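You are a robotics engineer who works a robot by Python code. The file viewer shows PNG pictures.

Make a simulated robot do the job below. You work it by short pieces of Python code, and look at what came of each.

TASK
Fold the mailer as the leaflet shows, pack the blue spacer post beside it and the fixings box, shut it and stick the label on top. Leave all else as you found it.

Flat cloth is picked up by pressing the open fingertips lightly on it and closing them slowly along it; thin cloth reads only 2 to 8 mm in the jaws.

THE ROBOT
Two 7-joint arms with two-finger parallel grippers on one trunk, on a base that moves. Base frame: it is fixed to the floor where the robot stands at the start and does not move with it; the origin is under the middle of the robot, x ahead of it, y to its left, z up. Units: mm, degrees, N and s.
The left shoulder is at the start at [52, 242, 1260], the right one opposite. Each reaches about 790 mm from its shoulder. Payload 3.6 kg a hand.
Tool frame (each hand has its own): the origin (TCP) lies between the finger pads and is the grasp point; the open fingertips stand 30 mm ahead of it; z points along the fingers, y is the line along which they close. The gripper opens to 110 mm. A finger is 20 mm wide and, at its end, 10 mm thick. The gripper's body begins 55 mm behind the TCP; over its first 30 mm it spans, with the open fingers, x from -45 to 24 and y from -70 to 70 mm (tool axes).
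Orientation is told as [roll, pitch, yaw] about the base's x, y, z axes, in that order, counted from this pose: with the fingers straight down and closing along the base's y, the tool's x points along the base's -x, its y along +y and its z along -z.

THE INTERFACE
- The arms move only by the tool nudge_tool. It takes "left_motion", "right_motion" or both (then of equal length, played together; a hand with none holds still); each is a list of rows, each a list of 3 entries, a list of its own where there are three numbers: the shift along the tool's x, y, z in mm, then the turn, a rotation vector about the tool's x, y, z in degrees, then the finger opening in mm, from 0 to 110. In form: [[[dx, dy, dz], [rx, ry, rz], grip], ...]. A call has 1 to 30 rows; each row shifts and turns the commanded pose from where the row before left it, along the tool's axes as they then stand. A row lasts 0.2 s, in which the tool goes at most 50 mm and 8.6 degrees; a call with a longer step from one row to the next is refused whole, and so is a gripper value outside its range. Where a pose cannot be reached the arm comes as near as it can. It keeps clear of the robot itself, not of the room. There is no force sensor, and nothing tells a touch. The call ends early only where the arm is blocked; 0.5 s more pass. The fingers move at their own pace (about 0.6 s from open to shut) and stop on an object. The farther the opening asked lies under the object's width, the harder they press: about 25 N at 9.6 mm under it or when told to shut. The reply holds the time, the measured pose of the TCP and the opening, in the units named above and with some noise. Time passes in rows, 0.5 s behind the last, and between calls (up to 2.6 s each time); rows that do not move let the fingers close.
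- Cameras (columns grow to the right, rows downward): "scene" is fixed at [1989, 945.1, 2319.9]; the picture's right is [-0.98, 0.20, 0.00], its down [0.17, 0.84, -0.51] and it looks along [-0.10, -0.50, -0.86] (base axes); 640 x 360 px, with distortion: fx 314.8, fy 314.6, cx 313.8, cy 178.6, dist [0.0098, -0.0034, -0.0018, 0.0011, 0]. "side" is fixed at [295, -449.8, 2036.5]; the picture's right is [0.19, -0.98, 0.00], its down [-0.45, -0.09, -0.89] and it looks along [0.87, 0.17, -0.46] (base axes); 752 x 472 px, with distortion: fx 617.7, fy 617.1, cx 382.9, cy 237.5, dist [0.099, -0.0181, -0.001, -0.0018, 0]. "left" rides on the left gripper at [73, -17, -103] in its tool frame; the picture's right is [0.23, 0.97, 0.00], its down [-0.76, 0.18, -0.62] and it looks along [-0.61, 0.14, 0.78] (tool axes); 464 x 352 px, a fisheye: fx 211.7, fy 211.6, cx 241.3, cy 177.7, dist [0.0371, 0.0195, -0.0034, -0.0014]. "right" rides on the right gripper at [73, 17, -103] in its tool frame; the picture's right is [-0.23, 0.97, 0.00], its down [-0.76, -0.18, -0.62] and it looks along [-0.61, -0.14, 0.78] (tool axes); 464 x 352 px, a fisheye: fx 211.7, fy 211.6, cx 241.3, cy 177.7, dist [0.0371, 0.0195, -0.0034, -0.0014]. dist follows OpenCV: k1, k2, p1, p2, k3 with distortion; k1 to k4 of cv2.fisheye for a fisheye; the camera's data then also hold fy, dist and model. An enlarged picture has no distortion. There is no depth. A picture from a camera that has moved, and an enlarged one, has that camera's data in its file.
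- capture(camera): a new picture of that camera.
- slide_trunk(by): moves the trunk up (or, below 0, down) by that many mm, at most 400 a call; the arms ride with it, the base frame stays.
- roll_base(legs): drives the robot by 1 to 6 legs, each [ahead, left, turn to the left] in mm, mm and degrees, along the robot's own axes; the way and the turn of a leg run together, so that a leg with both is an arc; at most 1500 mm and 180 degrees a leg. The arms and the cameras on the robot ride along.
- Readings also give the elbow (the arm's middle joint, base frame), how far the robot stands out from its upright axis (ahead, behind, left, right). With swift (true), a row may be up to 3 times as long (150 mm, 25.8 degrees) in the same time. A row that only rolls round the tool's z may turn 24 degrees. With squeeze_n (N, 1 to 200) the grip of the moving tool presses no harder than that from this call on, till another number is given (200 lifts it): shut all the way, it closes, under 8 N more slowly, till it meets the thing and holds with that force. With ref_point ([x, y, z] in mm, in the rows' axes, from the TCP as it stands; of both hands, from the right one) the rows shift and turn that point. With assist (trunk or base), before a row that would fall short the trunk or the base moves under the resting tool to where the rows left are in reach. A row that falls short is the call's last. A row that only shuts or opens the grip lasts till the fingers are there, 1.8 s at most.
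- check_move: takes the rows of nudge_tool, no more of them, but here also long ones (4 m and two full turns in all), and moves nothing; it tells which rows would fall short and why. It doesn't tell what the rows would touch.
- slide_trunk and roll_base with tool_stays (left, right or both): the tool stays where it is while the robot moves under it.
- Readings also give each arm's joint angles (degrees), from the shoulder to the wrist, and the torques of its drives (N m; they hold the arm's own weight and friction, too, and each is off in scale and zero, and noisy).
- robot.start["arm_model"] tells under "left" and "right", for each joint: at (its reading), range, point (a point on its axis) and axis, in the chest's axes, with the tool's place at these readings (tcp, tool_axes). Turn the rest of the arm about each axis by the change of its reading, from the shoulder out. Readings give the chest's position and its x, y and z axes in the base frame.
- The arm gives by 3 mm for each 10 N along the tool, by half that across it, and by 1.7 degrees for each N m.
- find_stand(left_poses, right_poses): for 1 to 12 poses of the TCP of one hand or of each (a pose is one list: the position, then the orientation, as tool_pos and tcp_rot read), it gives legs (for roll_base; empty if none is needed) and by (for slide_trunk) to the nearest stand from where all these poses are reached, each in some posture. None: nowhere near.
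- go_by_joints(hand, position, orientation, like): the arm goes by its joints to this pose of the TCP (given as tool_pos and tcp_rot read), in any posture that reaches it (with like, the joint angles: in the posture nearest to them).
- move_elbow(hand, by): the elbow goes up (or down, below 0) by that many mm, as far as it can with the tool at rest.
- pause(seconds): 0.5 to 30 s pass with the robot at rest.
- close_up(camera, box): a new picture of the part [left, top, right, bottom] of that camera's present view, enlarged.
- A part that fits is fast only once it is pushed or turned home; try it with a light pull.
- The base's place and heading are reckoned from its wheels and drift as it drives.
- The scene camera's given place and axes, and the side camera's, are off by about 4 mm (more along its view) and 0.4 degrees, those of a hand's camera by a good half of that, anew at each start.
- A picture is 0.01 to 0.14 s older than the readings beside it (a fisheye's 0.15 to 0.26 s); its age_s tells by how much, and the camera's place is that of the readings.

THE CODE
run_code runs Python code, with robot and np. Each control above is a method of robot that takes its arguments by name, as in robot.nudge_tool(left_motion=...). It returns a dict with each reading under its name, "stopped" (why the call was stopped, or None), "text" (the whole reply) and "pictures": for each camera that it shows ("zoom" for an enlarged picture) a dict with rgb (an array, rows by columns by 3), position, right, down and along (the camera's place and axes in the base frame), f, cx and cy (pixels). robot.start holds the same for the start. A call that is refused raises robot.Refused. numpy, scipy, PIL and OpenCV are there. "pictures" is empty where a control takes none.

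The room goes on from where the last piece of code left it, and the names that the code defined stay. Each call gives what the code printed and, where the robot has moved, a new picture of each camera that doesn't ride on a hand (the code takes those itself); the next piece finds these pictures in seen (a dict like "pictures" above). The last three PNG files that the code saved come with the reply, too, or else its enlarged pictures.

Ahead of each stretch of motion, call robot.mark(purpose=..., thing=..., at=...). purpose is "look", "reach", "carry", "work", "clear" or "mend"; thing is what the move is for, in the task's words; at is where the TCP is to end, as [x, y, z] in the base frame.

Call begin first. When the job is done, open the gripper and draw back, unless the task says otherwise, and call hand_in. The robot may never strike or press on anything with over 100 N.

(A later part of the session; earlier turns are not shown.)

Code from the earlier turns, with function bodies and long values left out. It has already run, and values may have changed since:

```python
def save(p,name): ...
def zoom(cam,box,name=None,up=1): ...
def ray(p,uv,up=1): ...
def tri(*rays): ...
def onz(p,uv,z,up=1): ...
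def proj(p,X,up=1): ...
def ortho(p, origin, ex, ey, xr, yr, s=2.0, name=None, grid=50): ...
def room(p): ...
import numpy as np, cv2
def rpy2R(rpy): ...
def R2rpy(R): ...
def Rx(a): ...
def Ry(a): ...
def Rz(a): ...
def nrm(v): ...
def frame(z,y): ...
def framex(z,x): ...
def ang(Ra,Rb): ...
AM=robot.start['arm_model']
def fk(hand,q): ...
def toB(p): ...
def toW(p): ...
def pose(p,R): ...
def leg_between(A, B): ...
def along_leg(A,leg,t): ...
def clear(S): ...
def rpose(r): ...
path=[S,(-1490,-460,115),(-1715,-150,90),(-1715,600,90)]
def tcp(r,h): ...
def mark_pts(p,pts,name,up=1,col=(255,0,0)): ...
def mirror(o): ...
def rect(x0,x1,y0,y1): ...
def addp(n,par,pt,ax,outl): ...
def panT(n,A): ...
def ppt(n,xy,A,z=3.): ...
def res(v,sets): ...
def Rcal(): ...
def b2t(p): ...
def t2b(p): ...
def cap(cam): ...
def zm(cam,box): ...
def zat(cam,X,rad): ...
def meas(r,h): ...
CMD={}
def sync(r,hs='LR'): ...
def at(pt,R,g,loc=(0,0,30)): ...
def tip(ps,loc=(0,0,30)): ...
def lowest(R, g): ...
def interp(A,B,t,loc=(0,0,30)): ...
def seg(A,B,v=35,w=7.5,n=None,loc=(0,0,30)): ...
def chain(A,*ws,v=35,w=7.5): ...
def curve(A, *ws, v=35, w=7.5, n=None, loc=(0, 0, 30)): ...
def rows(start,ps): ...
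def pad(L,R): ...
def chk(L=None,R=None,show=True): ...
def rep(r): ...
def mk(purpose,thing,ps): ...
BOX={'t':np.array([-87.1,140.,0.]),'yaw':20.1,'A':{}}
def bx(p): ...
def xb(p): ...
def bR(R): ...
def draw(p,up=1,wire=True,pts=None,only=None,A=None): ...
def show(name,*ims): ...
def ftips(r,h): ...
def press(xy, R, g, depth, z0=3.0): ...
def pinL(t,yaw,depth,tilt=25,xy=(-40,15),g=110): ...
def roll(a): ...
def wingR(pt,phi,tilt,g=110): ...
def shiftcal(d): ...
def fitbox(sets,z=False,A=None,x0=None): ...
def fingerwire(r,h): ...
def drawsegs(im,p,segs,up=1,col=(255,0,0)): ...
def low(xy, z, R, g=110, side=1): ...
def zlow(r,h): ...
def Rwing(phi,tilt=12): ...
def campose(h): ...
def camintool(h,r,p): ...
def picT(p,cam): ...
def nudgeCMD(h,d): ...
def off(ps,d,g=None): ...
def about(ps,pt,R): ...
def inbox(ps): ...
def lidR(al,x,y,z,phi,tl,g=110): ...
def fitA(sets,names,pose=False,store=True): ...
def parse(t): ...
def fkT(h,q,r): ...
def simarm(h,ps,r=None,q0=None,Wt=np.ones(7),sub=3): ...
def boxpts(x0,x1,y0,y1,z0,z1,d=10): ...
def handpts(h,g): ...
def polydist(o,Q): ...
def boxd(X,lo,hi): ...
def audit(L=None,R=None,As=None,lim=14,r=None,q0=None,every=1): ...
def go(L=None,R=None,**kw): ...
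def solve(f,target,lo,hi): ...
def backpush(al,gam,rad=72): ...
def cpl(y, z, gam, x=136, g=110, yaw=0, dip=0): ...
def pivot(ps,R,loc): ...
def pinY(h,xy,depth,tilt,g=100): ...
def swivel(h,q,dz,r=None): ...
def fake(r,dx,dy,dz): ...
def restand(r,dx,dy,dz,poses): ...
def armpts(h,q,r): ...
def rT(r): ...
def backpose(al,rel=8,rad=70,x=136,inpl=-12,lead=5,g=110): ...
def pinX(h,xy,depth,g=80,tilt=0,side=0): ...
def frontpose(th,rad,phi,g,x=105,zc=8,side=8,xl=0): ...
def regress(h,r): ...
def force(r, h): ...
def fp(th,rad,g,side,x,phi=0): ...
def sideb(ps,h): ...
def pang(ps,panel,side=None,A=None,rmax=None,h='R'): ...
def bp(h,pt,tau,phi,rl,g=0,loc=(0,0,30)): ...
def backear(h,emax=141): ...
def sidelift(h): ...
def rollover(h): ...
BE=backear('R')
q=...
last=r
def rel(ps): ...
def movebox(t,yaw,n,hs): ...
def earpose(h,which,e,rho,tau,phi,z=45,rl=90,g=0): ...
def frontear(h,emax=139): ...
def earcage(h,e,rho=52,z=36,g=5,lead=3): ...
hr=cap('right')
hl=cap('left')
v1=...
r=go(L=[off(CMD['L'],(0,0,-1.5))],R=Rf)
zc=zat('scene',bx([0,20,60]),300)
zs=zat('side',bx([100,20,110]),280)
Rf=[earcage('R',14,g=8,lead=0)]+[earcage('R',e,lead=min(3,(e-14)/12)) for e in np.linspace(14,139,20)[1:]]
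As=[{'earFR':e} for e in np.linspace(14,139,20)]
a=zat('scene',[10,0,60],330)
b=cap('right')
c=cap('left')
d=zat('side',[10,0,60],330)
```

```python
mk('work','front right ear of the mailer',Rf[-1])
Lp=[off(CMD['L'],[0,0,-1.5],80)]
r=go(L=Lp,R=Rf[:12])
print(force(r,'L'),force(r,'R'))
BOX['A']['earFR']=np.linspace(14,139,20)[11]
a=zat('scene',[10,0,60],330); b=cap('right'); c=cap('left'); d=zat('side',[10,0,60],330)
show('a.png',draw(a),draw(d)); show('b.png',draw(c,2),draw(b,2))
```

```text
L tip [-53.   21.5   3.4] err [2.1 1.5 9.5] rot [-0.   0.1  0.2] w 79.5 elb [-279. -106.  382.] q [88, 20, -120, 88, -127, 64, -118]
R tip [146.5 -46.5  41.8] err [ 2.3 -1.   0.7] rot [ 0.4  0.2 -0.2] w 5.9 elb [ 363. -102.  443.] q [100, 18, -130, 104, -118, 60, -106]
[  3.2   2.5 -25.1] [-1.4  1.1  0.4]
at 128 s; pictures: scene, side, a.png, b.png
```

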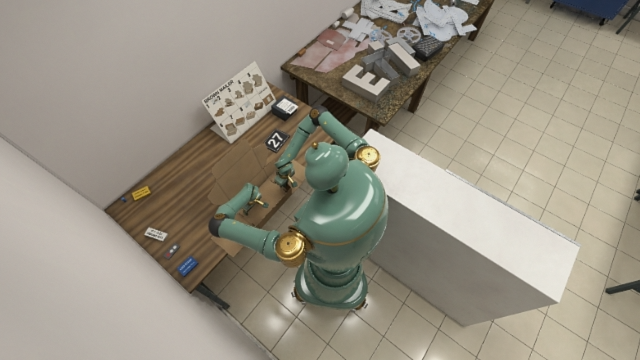

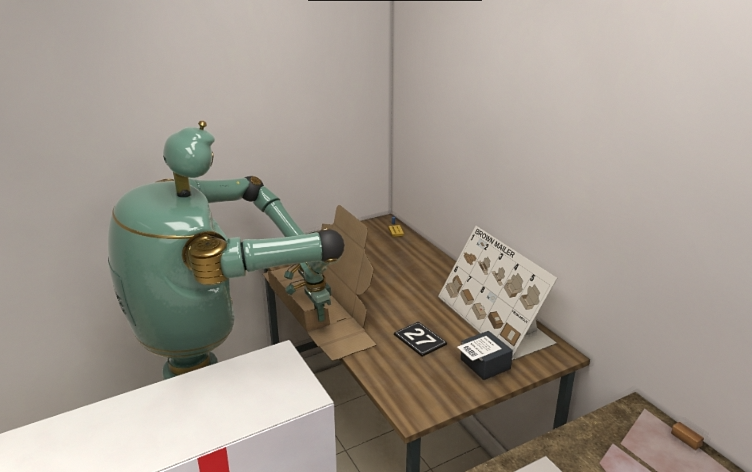

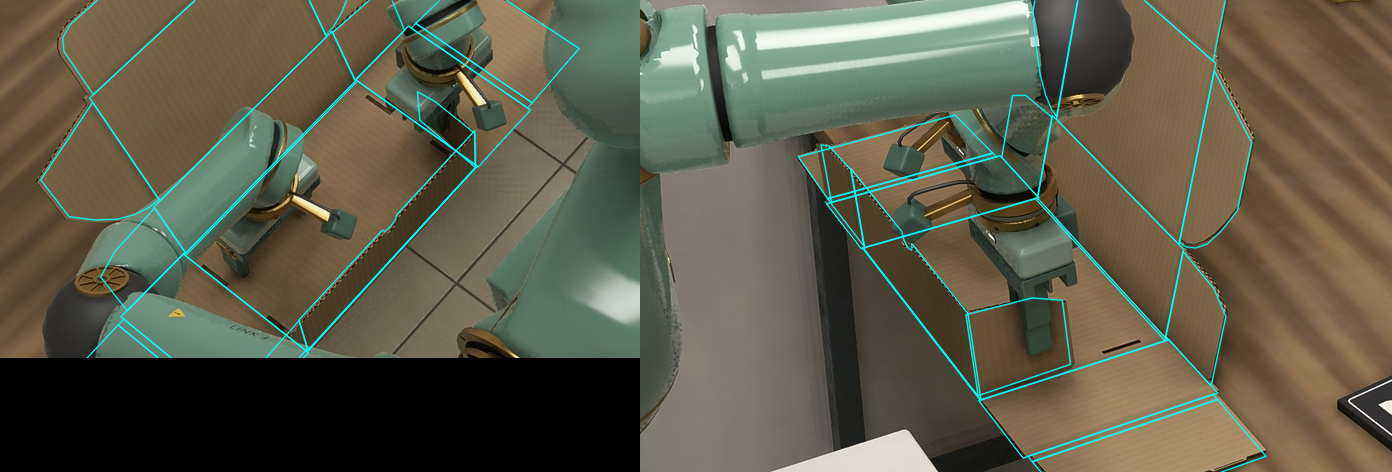

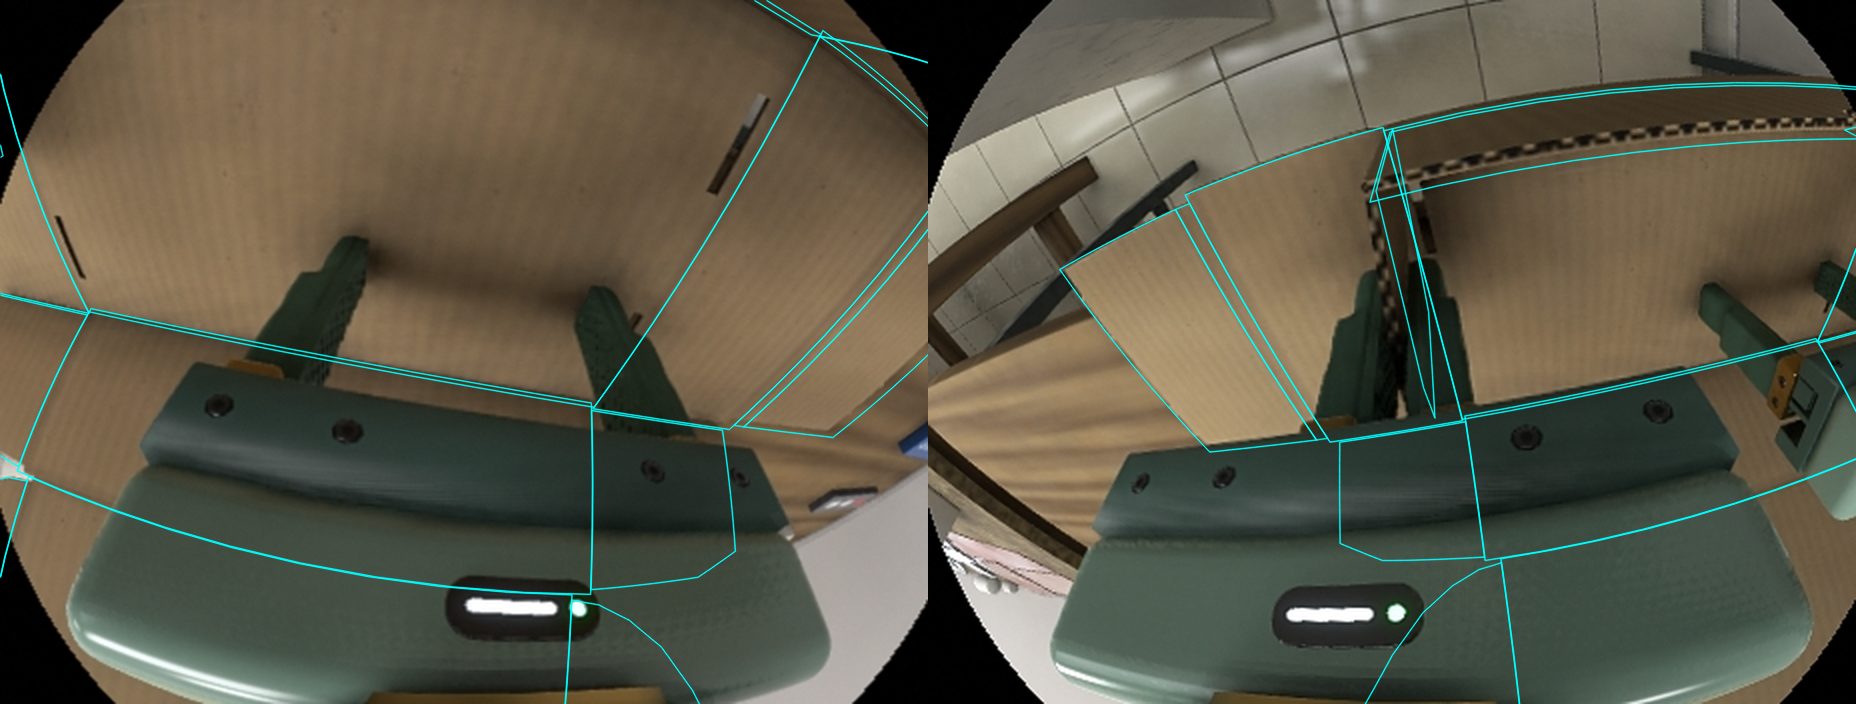

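```python
Rf2=[earcage('R',e,lead=3) for e in np.linspace(86.4,141,9)[1:]]
audit(R=Rf2,As=[{'earFR':e} for e in np.linspace(86.4,141,9)[1:]])
mk('work','front right ear of the mailer',Rf2[-1])
r=go(R=Rf2)
print(force(r,'L'),force(r,'R'))
BOX['A']['earFR']=139
a=zat('scene',[100,-30,60],160); b=cap('right'); c=cap('left'); d=zat('side',[100,-30,60],160)
show('a.png',draw(a),draw(d)); show('b.png',draw(c,2),draw(b,2))
```

```text
8 rows; near: L fing-table 0@0, L fing-base 0@0, L cam-front 10@0, R fing-front 10@7, R fing-earFR 0@7
  R q end [104, 7, -135, 102, -112, 54, -151] margin [66, 30, 12, 41, 48, 105, 21] min|j6| 53 maxdq 5 err 0.0 0.0 elb [308. -97. 460.]
L tip [-52.9  22.1   5.1] err [ 2.2  2.1 11.2] rot [-0.   0.1  0.4] w 79.5 elb [-271. -104.  380.] q [88, 20, -120, 88, -127, 65, -118]
R tip [100.6 -63.1  40.8] err [-0.1  1.7  1.1] rot [ 0.  -0.1 -0.2] w 5.7 elb [315. -96. 452.] q [102, 8, -132, 102, -114, 57, -152]
[ -0.2   1.4 -23.2] [-1.9  0.2 -0.3]
at 131 s; pictures: scene, side, a.png, b.png
```

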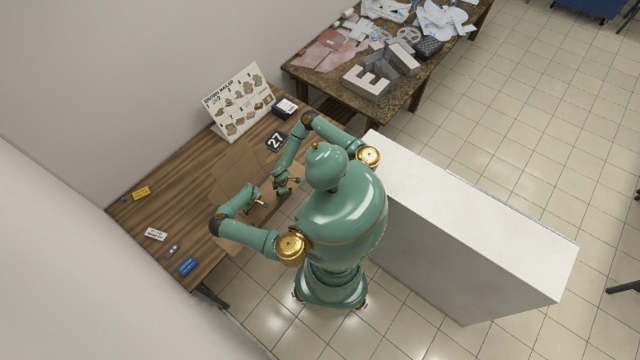

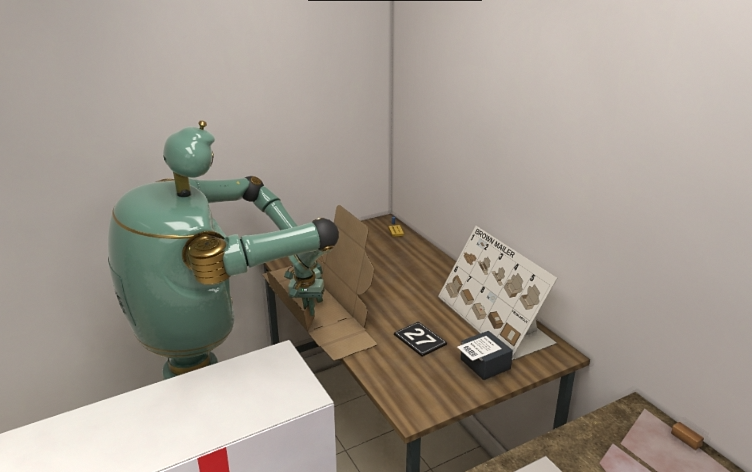

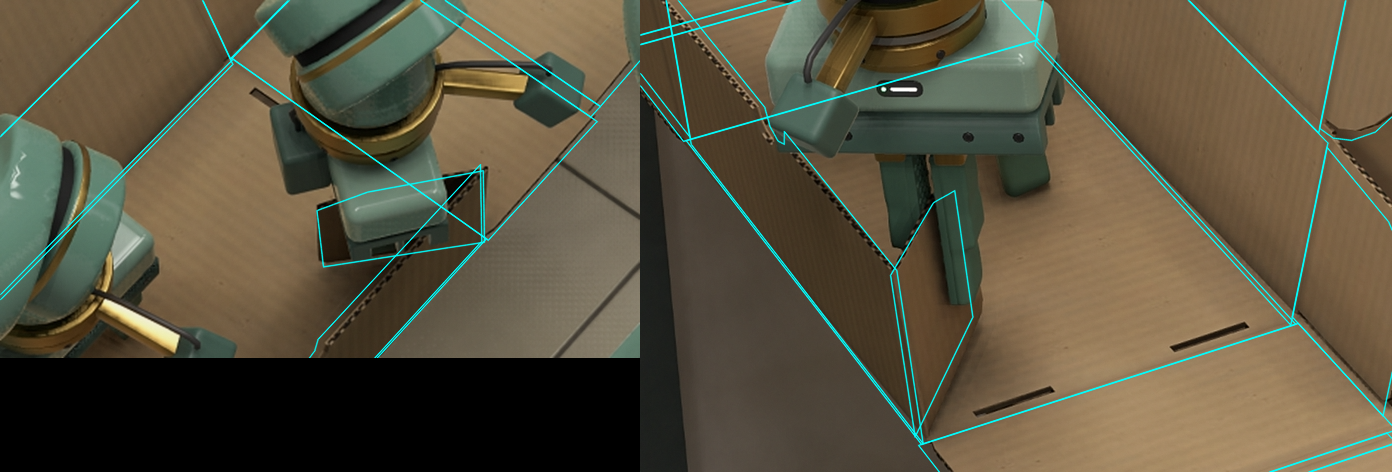

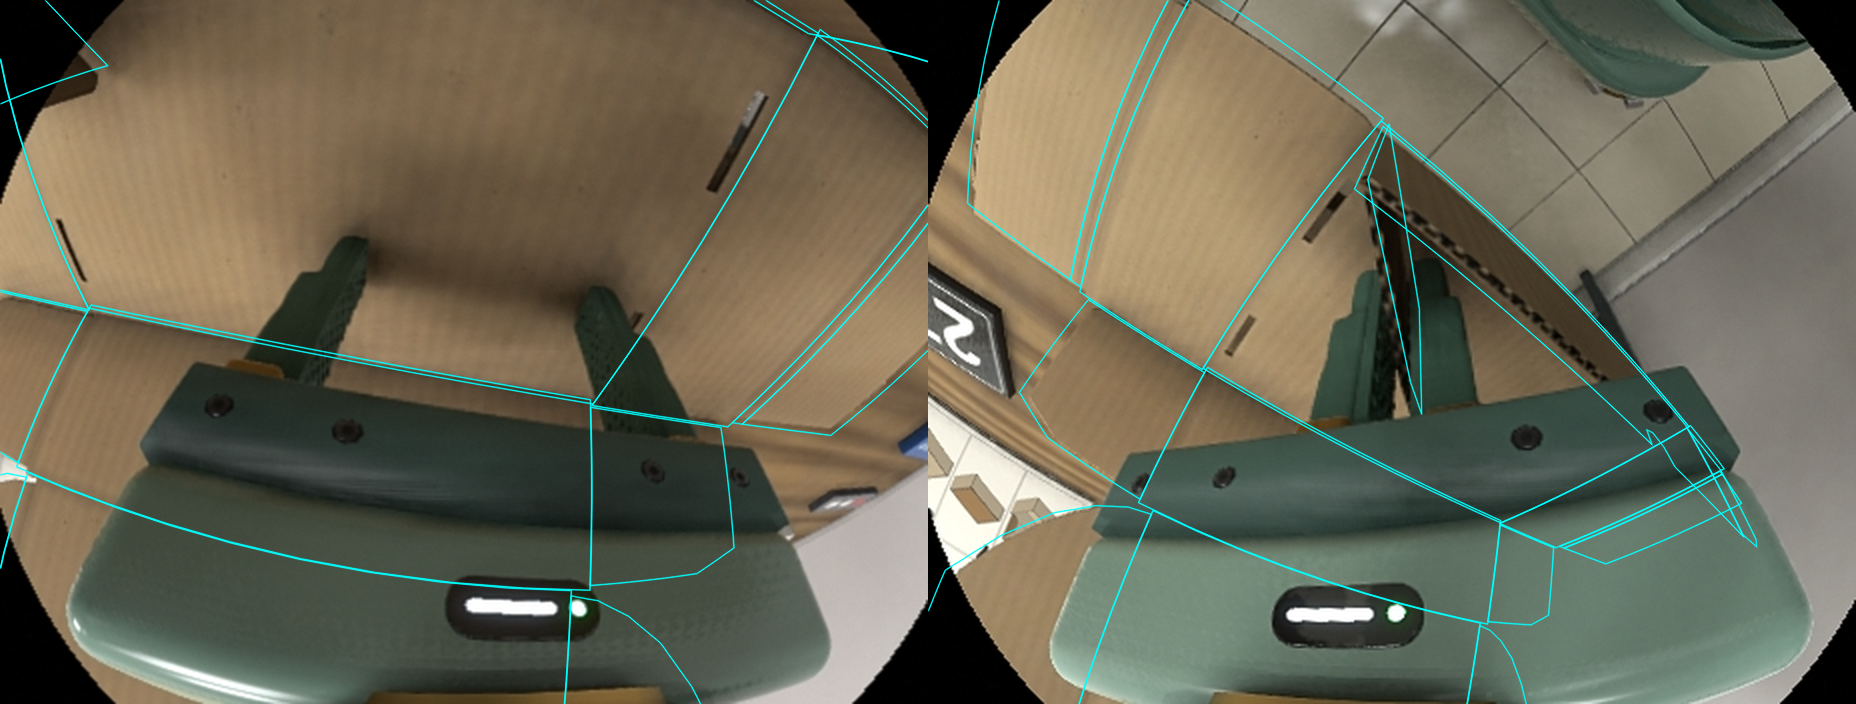

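```python
def backear(h,emax=141,z=24):
    return [earpose(h,'B',e,rho,tau,phi,z=z) for e,rho,tau,phi in[(-6,62,55,10),(18,62,53,10),(42,60,47,11),(66,58,39,12),(90,56,31,13),(115,56,24,14),(emax,56,18,15)]]
BOX['A']['earFR']=90
BE=backear('R')
for p in BE: print(tip(p).round(1))
rel1=[earcage('R',e,z=z,g=g,lead=l) for e,z,g,l in[(133,40,8,2),(126,48,12,1),(119,58,14,0),(112,70,16,0),(105,84,16,0),(98,100,14,0)]]
W1=bp('R',[190,5,112],15,8,40,0); W2=bp('R',[240,60,62],42,10,82,0); W3=bp('R',[236,104,32],55,10,90,0)
path=rel1+curve(rel1[-1],W1,W2,W3,BE[0],v=32,w=8.2)
print(len(path),np.round([ang(a[1],b[1]) for a,b in zip([CMD['R']]+path,path)],1))
As=[{'earFR':e} for e in (133,126,119,112,105,98,90)]
q=audit(R=path,As=As)
push=curve(BE[0],*BE[1:],v=12,w=6)
As2=[{'earBR':max(0,pang(p,'earBR'))} for p in push]; print([round(a['earBR']) for a in As2])
sv=CMD['R']; CMD['R']=BE[0]
audit(R=push,As=As2,q0=q); audit(R=push,As=[dict(a,back=87) for a in As2],q0=q); CMD['R']=sv
```

```text
Traceback (most recent call last):
  File "code102", line 4, in <module>
    BE=backear('R')
  File "code102", line 2, in backear
    return [earpose(h,'B',e,rho,tau,phi,z=z) for e,rho,tau,phi in[(-6,62,55,10),(18,62,53,10),(42,60,47,11),(66,58,39,12),(90,56,31,13),(115,56,24,14),(emax,56,18,15)]]
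            ~~~~~~~^^^^^^^^^^^^^^^^^^^^^^^^^
  File "code88", line 12, in earpose
    return P(solve(lambda a:pang(P(a),nm,side,h=h),e,e-32,e))
             ~~~~~^^^^^^^^^^^^^^^^^^^^^^^^^^^^^^^^^^^^^^^^^^
  File "code47", line 16, in solve
    return brentq(lambda s:f(s)-target,lo,hi)
ValueError: f(a) and f(b) must have different signs
at 131 s; pictures: none, as the robot has not moved
```

```python
def earP(h,which,a,rho,tau,phi,z,rl=90,g=0):
    sg=1 if which=='F' else -1; wall='front' if which=='F' else 'back'
    Rw,tw=panT(wall,BOX['A']); c=Rw@np.array([131+rho*np.cos(np.radians(a)),-sg*(87+z),1.5+rho*np.sin(np.radians(a))])+tw
    return sideb(at(c,Rx(phi)@Ry(tau)@roll(rl),g),h)
for e,rho,tau,phi in[(-6,62,55,10),(18,62,53,10),(42,60,47,11),(66,58,39,12),(90,56,31,13),(115,56,24,14),(141,56,18,15)]:
    print(e,[round(pang(earP('R','B',e-d,rho,tau,phi,24),'earBR'),1) for d in (0,10,20,30,40)])
```

```text
-6 [np.float64(14.3), np.float64(7.4), np.float64(1.2), np.float64(-4.2), np.float64(-9.0)]
18 [np.float64(32.1), np.float64(24.9), np.float64(17.6), np.float64(10.5), np.float64(4.2)]
42 [np.float64(55.5), np.float64(46.3), np.float64(36.8), np.float64(29.5), np.float64(22.2)]
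66 [np.float64(77.6), np.float64(68.9), np.float64(60.1), np.float64(50.9), np.float64(41.8)]
90 [np.float64(101.6), np.float64(90.4), np.float64(81.9), np.float64(73.4), np.float64(64.6)]
115 [np.float64(128.5), np.float64(118.3), np.float64(107.7), np.float64(96.7), np.float64(86.6)]
141 [np.float64(153.7), np.float64(144.5), np.float64(134.9), np.float64(125.0), np.float64(114.7)]
at 131 s; pictures: none, as the robot has not moved
```

```python
def earpose(h,which,e,rho,tau,phi,z=45,rl=90,g=0):
    return earP(h,which,solve(lambda a:pang(earP(h,which,a,rho,tau,phi,z,rl,g),'ear'+which+h,h=h),e,e-45,e),rho,tau,phi,z,rl,g)
def backear(h,emax=141,z=24):
    return [earpose(h,'B',e,rho,tau,phi,z=z) for e,rho,tau,phi in[(-7,62,55,0),(18,62,53,2),(42,60,47,7),(66,58,39,11),(90,56,31,13),(115,56,24,14),(emax,56,18,15)]]
BE=backear('R')
for p in BE: print(tip(p).round(1))
rel1=[earcage('R',e,z=z,g=g,lead=l) for e,z,g,l in[(133,40,8,2),(126,48,12,1),(119,58,14,0),(112,70,16,0),(105,84,16,0),(98,100,14,0)]]
W1=bp('R',[190,-10,105],15,6,40,0); W2=bp('R',[240,55,60],42,3,82,0); W3=bp('R',[234,106,30],55,0,90,0)
path=rel1+curve(rel1[-1],W1,W2,W3,BE[0],v=32,w=8.0)
print(len(path),np.round([ang(a[1],b[1]) for a,b in zip([CMD['R']]+path,path)],1))
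As=[{'earFR':e} for e in (133,126,119,112,105,98,90)]
q=audit(R=path,As=As)
push=curve(BE[0],*BE[1:],v=12,w=6)
As2=[{'earBR':max(0,pang(p,'earBR'))} for p in push]; print([round(a['earBR']) for a in As2])
sv=CMD['R']; CMD['R']=BE[0]
audit(R=push,As=As2,q0=q); audit(R=push,As=[dict(a,back=87) for a in As2],q0=q); CMD['R']=sv
```

```text
[192.6 117.9  17.2]
[203.   83.7  25. ]
[194.2  57.3  31.1]
[176.2  39.5  35.3]
[151.1  30.7  37.3]
[129.5  31.   37.2]
[107.   41.   34.9]
23 [9.  8.  8.  7.  7.  7.  7.7 7.7 7.7 7.7 7.7 7.7 7.5 7.7 7.7 7.7 7.7 7.7 7.7 7.7 7.7 1.3 0. ]
23 rows; near: L fing-table 0@0, L fing-base 0@0, L cam-front 10@0, R fing-table 9@22, R fing-earBR 9@22, R fing-earFR 2@0
  R q end [67, 14, -95, 14, -52, 87, -141] margin [63, 33, 16, 12, 49, 73, 27] min|j6| 52 maxdq 26 err 6.4 0.8 elb [ 340. -140.  290.]
[1, 8, 16, 24, 32, 41, 50, 60, 69, 78, 87, 97, 109, 119, 130, 141]
16 rows; near: L fing-table 0@0, L fing-base 0@0, L cam-front 10@0, R fing-table 11@0, R fing-earBR 0@0, R fing-sideR 13@1, R body-earFR 6@15
  R q end [98, 18, -133, 92, -115, 31, -13] margin [72, 41, 14, 21, 49, 82, 34] min|j6| 19 maxdq 15 err 0.0 0.0 elb [ 369. -106.  431.]
16 rows; near: L fing-table 0@0, L fing-base 0@0, L cam-front 10@0, L arm-lid 13@0, L arm-tuck 13@0, R fing-table 11@0, R fing-earBR 0@11, R fing-sideR 13@1, R body-lid 0@15, R body-earFR 6@15, R body-wingR 0@14, R cam-wingR 11@5
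  R q end [98, 18, -133, 92, -115, 31, -13] margin [72, 41, 14, 21, 49, 82, 34] min|j6| 19 maxdq 15 err 0.0 0.0 elb [ 369. -106.  431.]
at 131 s; pictures: none, as the robot has not moved
```

```python
print(AM['right']['range'])
S=simarm('R',path,last)
for i,s in enumerate(S): print(i,s[0].round(),s[1].round(),round(s[3],1))
```

```text
[[-66.0, 170.0], [-23.0, 147.0], [-147.0, 147.0], [2.0, 144.0], [-164.0, 164.0], [-164.0, 164.0], [-172.0, 172.0]]
0 [ 102.   10. -131.  103. -115.   58. -145.] [324. -97. 452.] 0.0
1 [ 102.   11. -130.  103. -115.   60. -139.] [333. -99. 455.] 0.0
2 [ 103.   13. -129.  104. -115.   61. -133.] [ 342. -100.  460.] 0.0
3 [ 104.   15. -128.  106. -114.   63. -128.] [ 352. -102.  466.] 0.0
4 [ 106.   17. -127.  107. -114.   64. -122.] [ 362. -105.  474.] 0.0
5 [ 107.   19. -125.  109. -113.   66. -117.] [ 372. -109.  483.] 0.0
6 [ 106.   23. -125.  110. -113.   65. -112.] [ 394. -115.  477.] 0.0
7 [ 105.   27. -124.  111. -113.   64. -108.] [ 415. -123.  471.] 0.0
8 [ 104.   31. -123.  111. -113.   62. -104.] [ 434. -131.  465.] 0.0
9 [ 103.   35. -122.  111. -113.   61.  -99.] [ 451. -140.  459.] 0.0
10 [ 102.   38. -120.  111. -113.   59.  -95.] [ 467. -150.  452.] 0.0
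11 [ 100.   42. -119.  110. -112.   57.  -90.] [ 480. -160.  446.] 0.0
12 [  99.   45. -117.  109. -108.   56.  -90.] [ 492. -169.  438.] 0.0
13 [  96.   47. -115.  105. -101.   54.  -93.] [ 503. -179.  428.] 0.0
14 [  93.   49. -112.  100.  -93.   53.  -97.] [ 510. -187.  417.] 0.0
15 [  89.   50. -109.   95.  -85.   53. -101.] [ 514. -193.  404.] 0.0
16 [  85.   50. -106.   90.  -78.   53. -105.] [ 514. -196.  390.] 0.0
17 [  81.   50. -103.   83.  -71.   54. -109.] [ 511. -197.  375.] 0.0
18 [  76.   48. -100.   76.  -64.   56. -112.] [ 503. -195.  358.] 0.0
19 [  72.   41.  -96.   60.  -57.   65. -123.] [ 474. -180.  333.] 0.0
20 [  68.   28.  -94.   33.  -53.   82. -137.] [ 415. -156.  305.] 0.0
21 [  68.   18.  -95.   14.  -53.   91. -145.] [ 359. -143.  292.] 3.3
22 [  67.   14.  -95.   14.  -52.   87. -141.] [ 340. -140.  290.] 6.4
at 131 s; pictures: none, as the robot has not moved
```

```python
def backear(h,emax=141):
    return [earpose(h,'B',e,rho,tau,phi,z=z) for e,rho,tau,phi,z in[(-6,64,52,9,26),(18,63,51,9,24),(42,60,46,10,23),(66,58,39,11,23),(90,56,31,13,25),(115,56,24,14,28),(emax,56,18,15,32)]]
BE=backear('R')
for p in BE: print(tip(p).round(1))
rel1=[earcage('R',e,z=z,g=g,lead=l) for e,z,g,l in[(134,40,8,2.5),(127,48,12,2),(120,58,14,1),(113,70,16,0),(106,84,16,0),(99,100,14,0)]]
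W1=bp('R',[190,-10,105],15,8,40,0); W2=bp('R',[238,55,60],42,10,82,0); W3=bp('R',[232,108,30],52,9,90,0)
path=rel1+curve(rel1[-1],W1,W2,W3,BE[0],v=32,w=8.0)
print(len(path),np.round([ang(a[1],b[1]) for a,b in zip([CMD['R']]+path,path)],1))
As=[{'earFR':e} for e in (134,127,120,113,106,99,90)]
q=audit(R=path,As=As)
push=curve(BE[0],*BE[1:],v=12,w=6)
As2=[{'earBR':max(0,pang(p,'earBR'))} for p in push]; print([round(a['earBR']) for a in As2])
sv=CMD['R']; CMD['R']=BE[0]
audit(R=push,As=As2,q0=q); audit(R=push,As=[dict(a,back=77+9*np.cos(np.radians(a['earBR']))) for a in As2],q0=q); CMD['R']=sv
```

```text
[191.7 122.9  18.1]
[204.   85.8  24.6]
[194.2  57.2  30.1]
[176.2  39.2  34.3]
[151.1  30.9  38.3]
[129.5  31.9  41.1]
[107.   42.8  42.7]
23 [7.5 7.5 8.  8.  7.  7.  7.6 7.6 7.6 7.6 7.6 7.6 7.4 7.6 7.6 7.6 7.6 7.6 7.6 6.4 6.4 0.9 0. ]
23 rows; near: L fing-table 0@0, L fing-base 0@0, L cam-front 10@0, R fing-table 9@22, R fing-front 14@0, R fing-earBR 7@22, R fing-earFR 2@0
  R q end [67, 22, -90, 33, -53, 70, -136] margin [63, 33, 16, 31, 49, 94, 25] min|j6| 46 maxdq 19 err 0.0 0.0 elb [ 385. -149.  295.]
[1, 8, 15, 22, 31, 40, 49, 59, 68, 77, 86, 97, 108, 119, 130, 141]
16 rows; near: L fing-table 0@0, L fing-base 0@0, L cam-front 10@0, R fing-table 11@0, R fing-earBR 0@0, R fing-sideR 12@2, R body-earFR 13@15
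  R q end [97, 20, -130, 92, -116, 34, -17] margin [73, 43, 17, 39, 48, 99, 40] min|j6| 22 maxdq 14 err 0.0 0.0 elb [ 377. -108.  428.]
16 rows; near: L fing-table 0@0, L fing-base 0@0, L cam-front 10@0, R fing-table 11@0, R fing-earBR 0@10, R fing-sideR 12@2, R body-earFR 13@15
  R q end [97, 20, -130, 92, -116, 34, -17] margin [73, 43, 17, 39, 48, 99, 40] min|j6| 22 maxdq 14 err 0.0 0.0 elb [ 377. -108.  428.]
at 131 s; pictures: none, as the robot has not moved
```

```python
mk('clear','front right ear of the mailer',rel1[-1])
# one flowing move: release, then on to the back ear
mk('reach','back right ear of the mailer',BE[0])
r=go(R=path[:21])
print(force(r,'L'),force(r,'R'))
a=zat('scene',[130,20,60],180); b=cap('right'); c=cap('left'); d=zat('side',[130,20,60],180)
show('a.png',draw(a),draw(d)); show('b.png',draw(c,2),draw(b,2))
```

```text
L tip [-52.9  22.1   5.1] err [ 2.2  2.1 11.2] rot [-0.   0.1  0.4] w 79.5 elb [-271. -104.  380.] q [88, 20, -120, 88, -127, 64, -118]
R tip [242.1  98.8  31.6] err [-0.6  1.5  0. ] rot [-0.4  0.3 -0.3] w 0.0 elb [ 446. -172.  306.] q [67, 35, -90, 47, -54, 67, -133]
[  0.6   1.4 -24.4] [ 0.9  0.5 -0.1]
at 135 s; pictures: scene, side, a.png, b.png
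```

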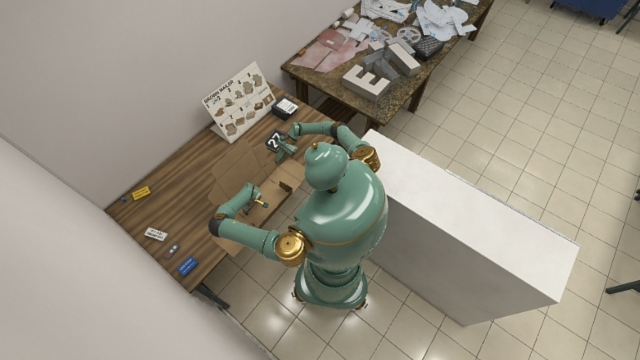

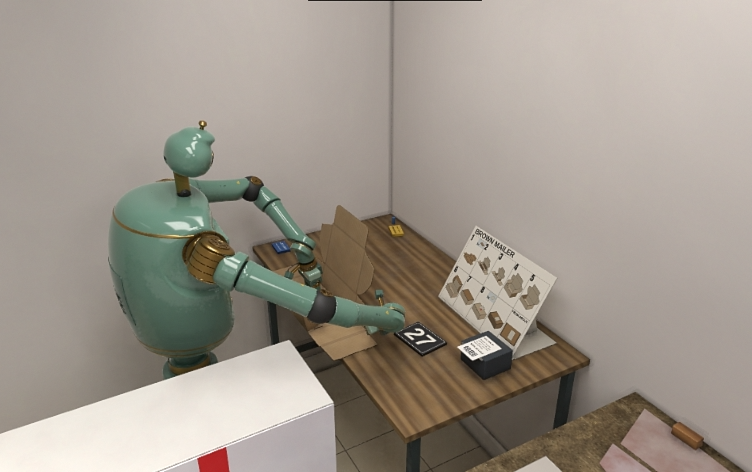

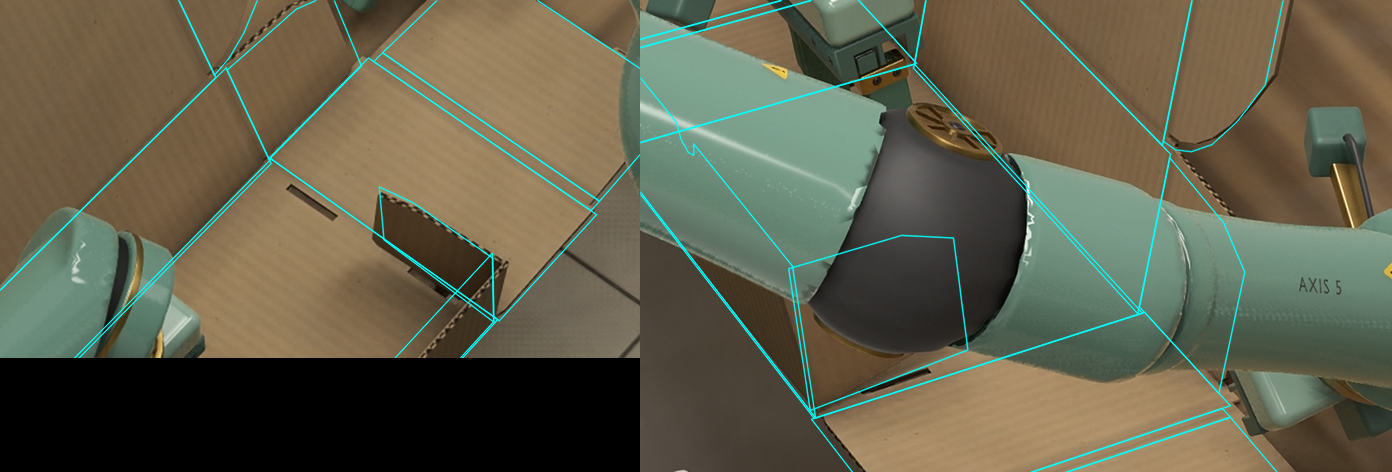

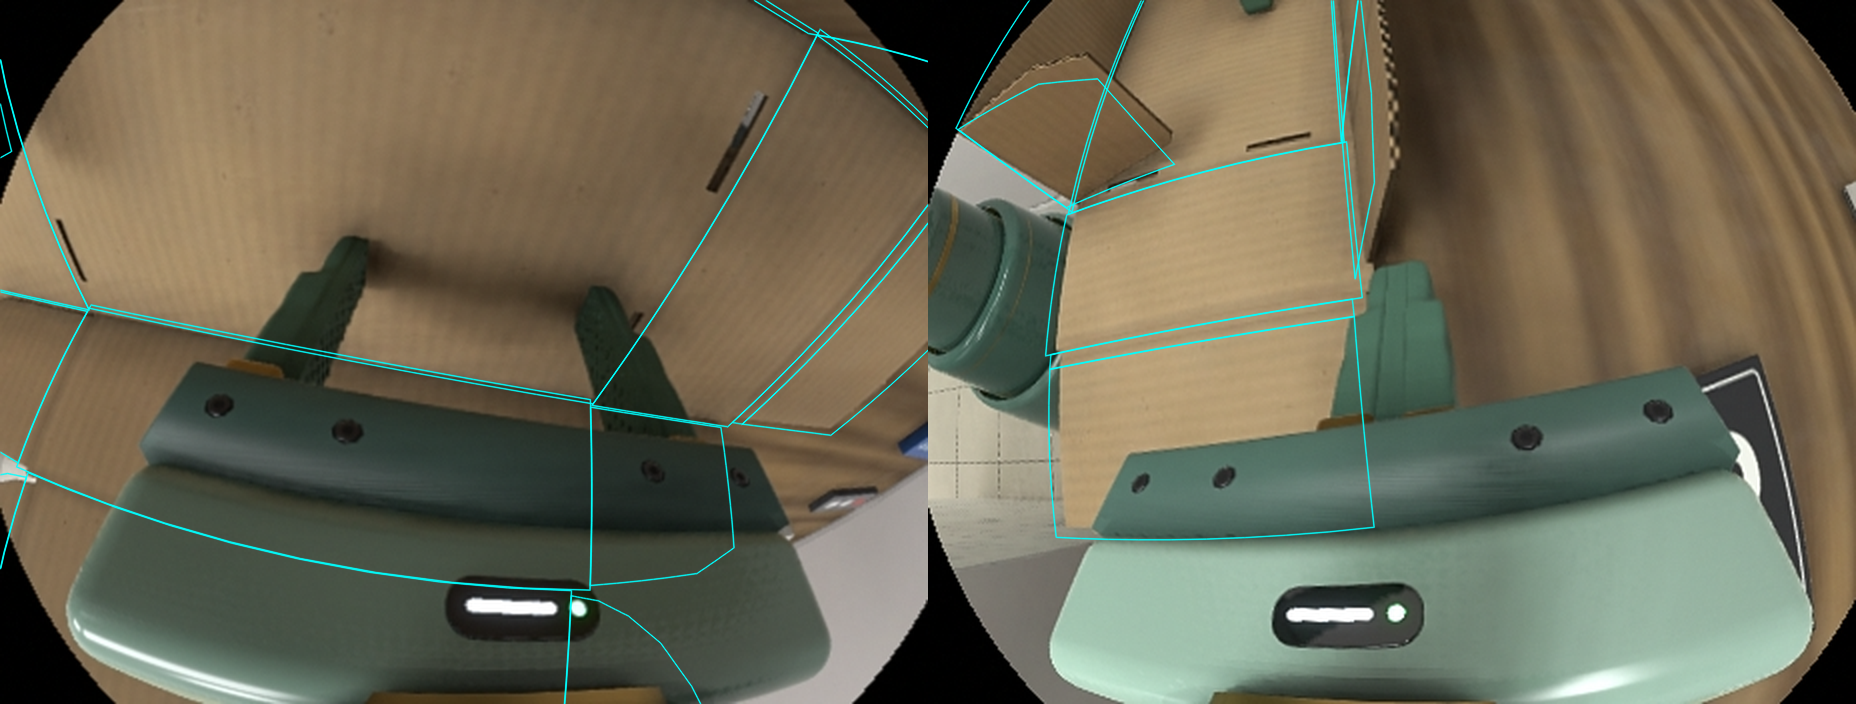

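```python
pr=zm('right',[0,0,280,212]); print(pr['rgb'].shape)
slots=[bx([127.7*s,y,3]) for s in(1,-1) for y in(-64,-28,28,64)]
show('a.png',draw(pr,2,pts=slots))
ps=zat('scene',[130,0,40],150); show('b.png',draw(ps,2,pts=slots))
```

```text
(464, 464, 3)
at 135 s; pictures: a.png, b.png
```

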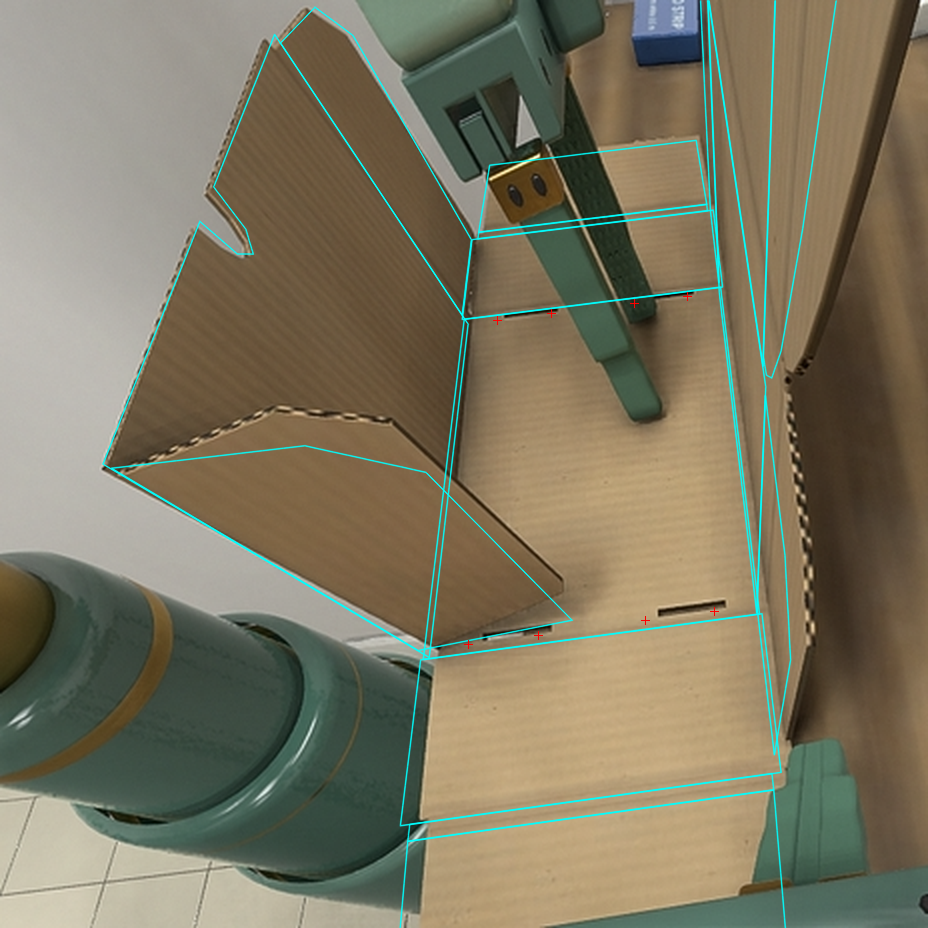

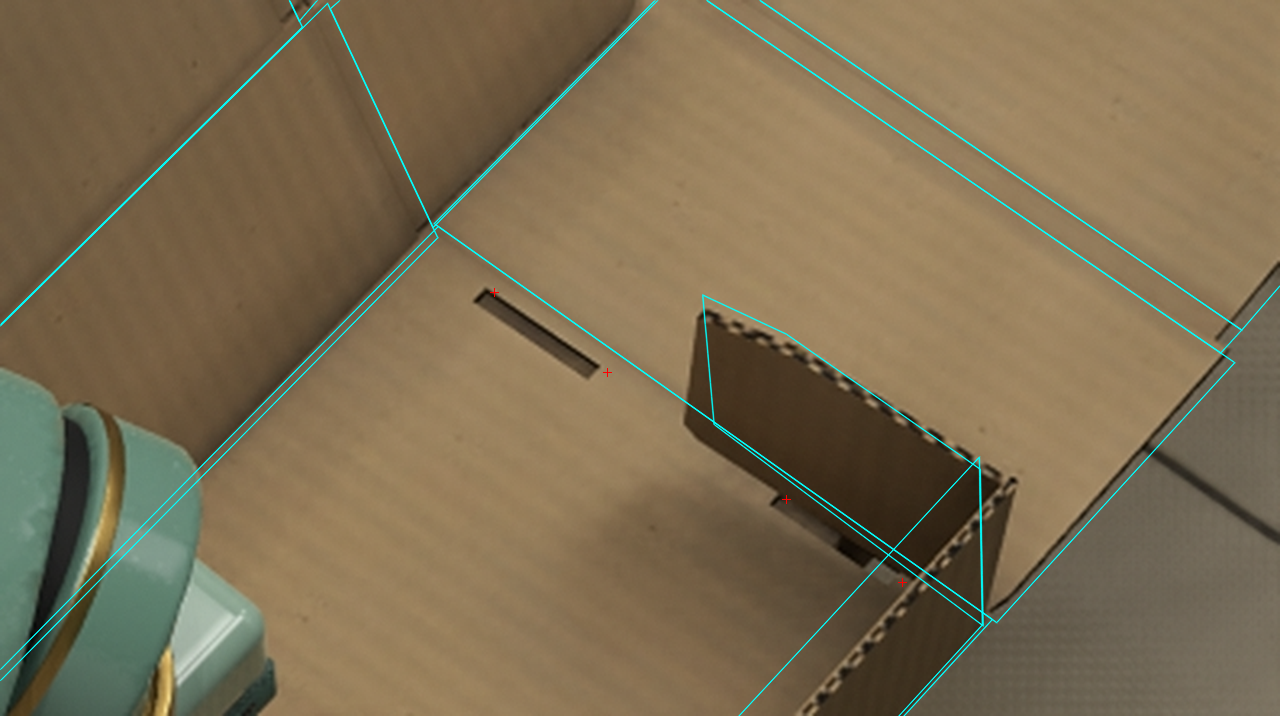

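```python
ob=[('base',(127.7,-64),(483,637)),('base',(127.7,-28),(551,629)),('base',(127.7,28),(658,613)),('base',(127.7,64),(726,604)),
('base',(-127.7,-64),(505,317)),('base',(-127.7,-28),(558,311)),('base',(-127.7,64),(694,293)),('sideR',(221.5,-88.3),(420,820))]
fitbox([(pr,2,ob)],z=True); fitbox([(pr,2,ob)])
ob2=ob+[('front',(131,-175.3,1.5),(110,468)),('front',(-131,-175.3,1.5),(268,42)),('earFR',(213.5,-157,1.5),(392,423)),('earFR',(188,-169,1.5),(277,409)),('earFR',(213.5,-91,0),(562,590)),
('earBR',(213.5,157,1.5),(809,643)),('earBR',(213.5,91,1.5),(791,738)),('earBR',(131,173.5,1.5),(790,382))]
fitA([(pr,2,ob2)],['front','earFR','back','earBR'],pose=True,store=False)
fitbox([(ps,2,[('base',(127.7,64),(481,295)),('base',(127.7,28),(594,373)),('base',(127.7,-28),(776,499)),('sideR',(221.5,-88.3),(1226,357))])])
```

```text
fit [ 6.7 -2.4  0.5 -0.5] res mm [-0.1  1.3  0.7 -0.1  0.5  0.4  0.6 -0.  -0.   0.6  0.3 -0.6 -0.6 -0.2 -1.  -1.3]
fit [ 7.5 -2.   0.6] res mm [-0.2  1.6  0.7  0.2  0.7  0.6  1.   0.1 -0.3 -0.   0.2 -1.2 -0.3 -0.9 -1.3 -0.5]
fit {'front': 79.4, 'earFR': 95.5, 'back': 77.9, 'earBR': 1.6, 'x': 7.2, 'y': -1.4, 'yaw': 0.6} res [ 0.7  1.2  1.6 -0.2  1.5  0.2  1.7 -0.3  0.7 -0.4  1.2 -1.7  0.7 -1.4 -0.2 -0.9 -6.4 -1.3 -2.9 -2.   2.4 -0.7 -0.7  0.4  6.1  0.2  0.6  0.5 -0.6  3.1 -0.4
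  0.5]
fit [ 8.3 -7.8  0.7] res mm [ 0.2 -0.   0.5  0.2  0.  -0.1 -0.7  0. ]
at 135 s; pictures: none, as the robot has not moved
```

```python
BOX['t']=np.array([7.,-3.,0]); BOX['yaw']=0.6; BOX['A'].update(front=81,earFR=95.5,back=77.5,earBR=1)
BE=backear('R',135)
W3=bp('R',[228,119,24],52,9,90,0)
ap=curve(CMD['R'],W3,BE[0],v=18,w=8)
push=curve(BE[0],*BE[1:],v=12,w=6)
As2=[{'earBR':1}]*len(ap)+[{'earBR':max(0,pang(p,'earBR'))} for p in push]; print([round(a['earBR']) for a in As2]); print([tip(p).round() for p in ap])
audit(R=ap+push,As=As2)
k=len(ap)+7
mk('work','back right ear of the mailer',push[-1])
r=go(R=(ap+push)[:k]); BOX['A'].update(As2[k-1])
print(force(r,'L'),force(r,'R'))
a=zat('scene',[130,20,60],180); b=cap('right'); c=cap('left'); d=zat('side',[130,20,60],180)
show('a.png',draw(a),draw(d)); show('b.png',draw(c,2),draw(b,2))
```

```text
[1, 1, 1, 1, 1, 1, 8, 15, 24, 32, 42, 52, 62, 71, 80, 90, 102, 113, 124, 135]
[array([238., 112.,  26.]), array([231., 120.,  23.]), array([220., 125.,  21.]), array([206., 128.,  19.]), array([188., 129.,  18.])]
20 rows; near: L fing-table 0@0, L fing-base 0@0, L cam-front 12@0, R fing-table 9@4, R fing-earBR 0@6, R fing-sideR 12@7
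  R q end [96, 21, -127, 91, -115, 36, -20] margin [74, 41, 20, 20, 49, 86, 29] min|j6| 25 maxdq 13 err 0.0 0.0 elb [ 383. -110.  422.]
L tip [-52.9  22.1   5.1] err [ 2.2  2.1 11.2] rot [-0.   0.1  0.4] w 79.5 elb [-274. -107.  378.] q [88, 20, -120, 89, -127, 65, -118]
R tip [185.3  56.5  31.9] err [0.7 0.9 0.3] rot [ 0.1 -0.  -0.2] w 0.0 elb [ 474. -178.  336.] q [73, 41, -101, 77, -63, 40, -100]
[ -0.6   1.  -22. ] [-0.2 -0.6 -0.6]
at 138 s; pictures: scene, side, a.png, b.png
```

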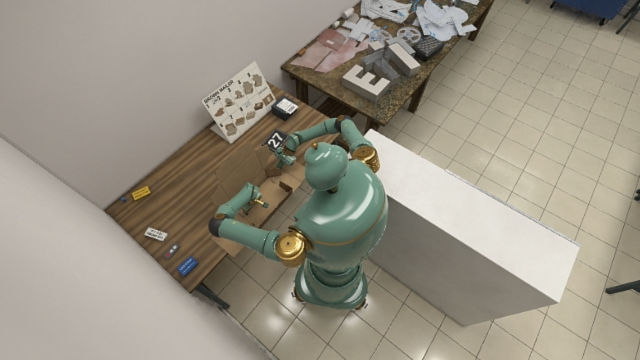

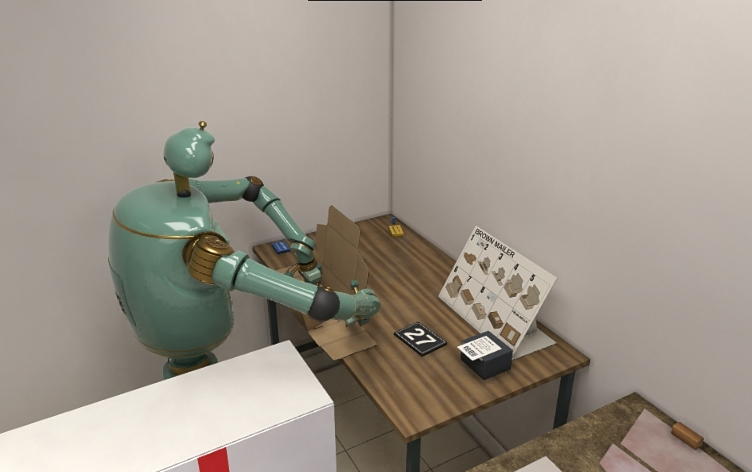

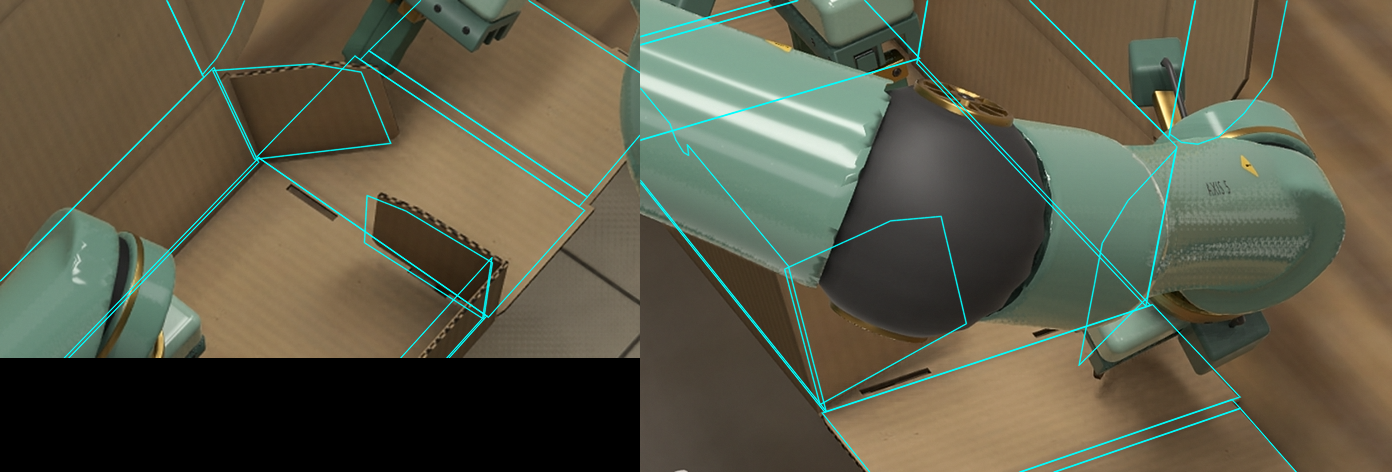

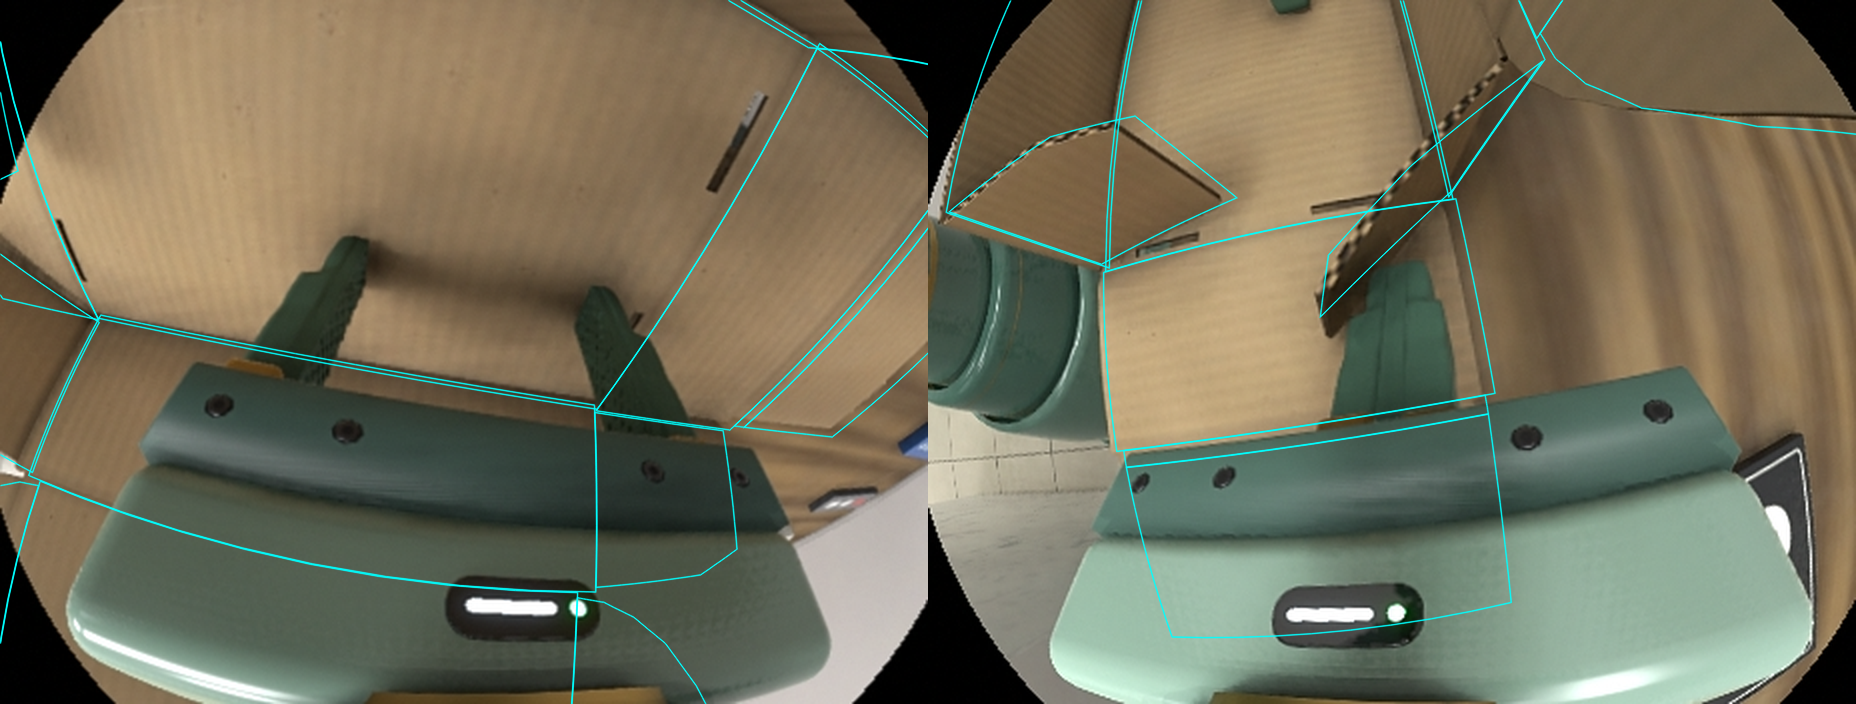

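```python
rest=(ap+push)[k:]
audit(R=rest,As=[dict(a,back=78+12*np.cos(np.radians(a['earBR']))) for a in As2[k:]])
r=go(R=rest); BOX['A'].update(As2[-1])
print(force(r,'L'),force(r,'R'))
a=zat('scene',[130,20,60],180); b=cap('right'); c=cap('left'); d=zat('side',[130,20,60],180)
show('a.png',draw(a),draw(d)); show('b.png',draw(c,2),draw(b,2))
```

```text
8 rows; near: L fing-table 0@0, L fing-base 0@0, L cam-front 12@0, R fing-earBR 0@3
  R q end [98, 20, -131, 92, -113, 33, -18] margin [72, 43, 16, 51, 51, 128, 81] min|j6| 23 maxdq 14 err 0.0 0.0 elb [ 376. -108.  431.]
L tip [-52.9  22.1   5.1] err [ 2.2  2.1 11.2] rot [-0.   0.1  0.4] w 79.6 elb [-274. -107.  378.] q [88, 20, -120, 89, -127, 65, -118]
R tip [109.4  45.4  44.3] err [0.7 0.2 1.2] rot [-0.1 -0.2 -0.2] w 0.0 elb [ 386. -108.  422.] q [96, 22, -126, 92, -116, 38, -22]
[  0.4   1.7 -23.6] [-2.9  0.9 -0.8]
at 141 s; pictures: scene, side, a.png, b.png
```

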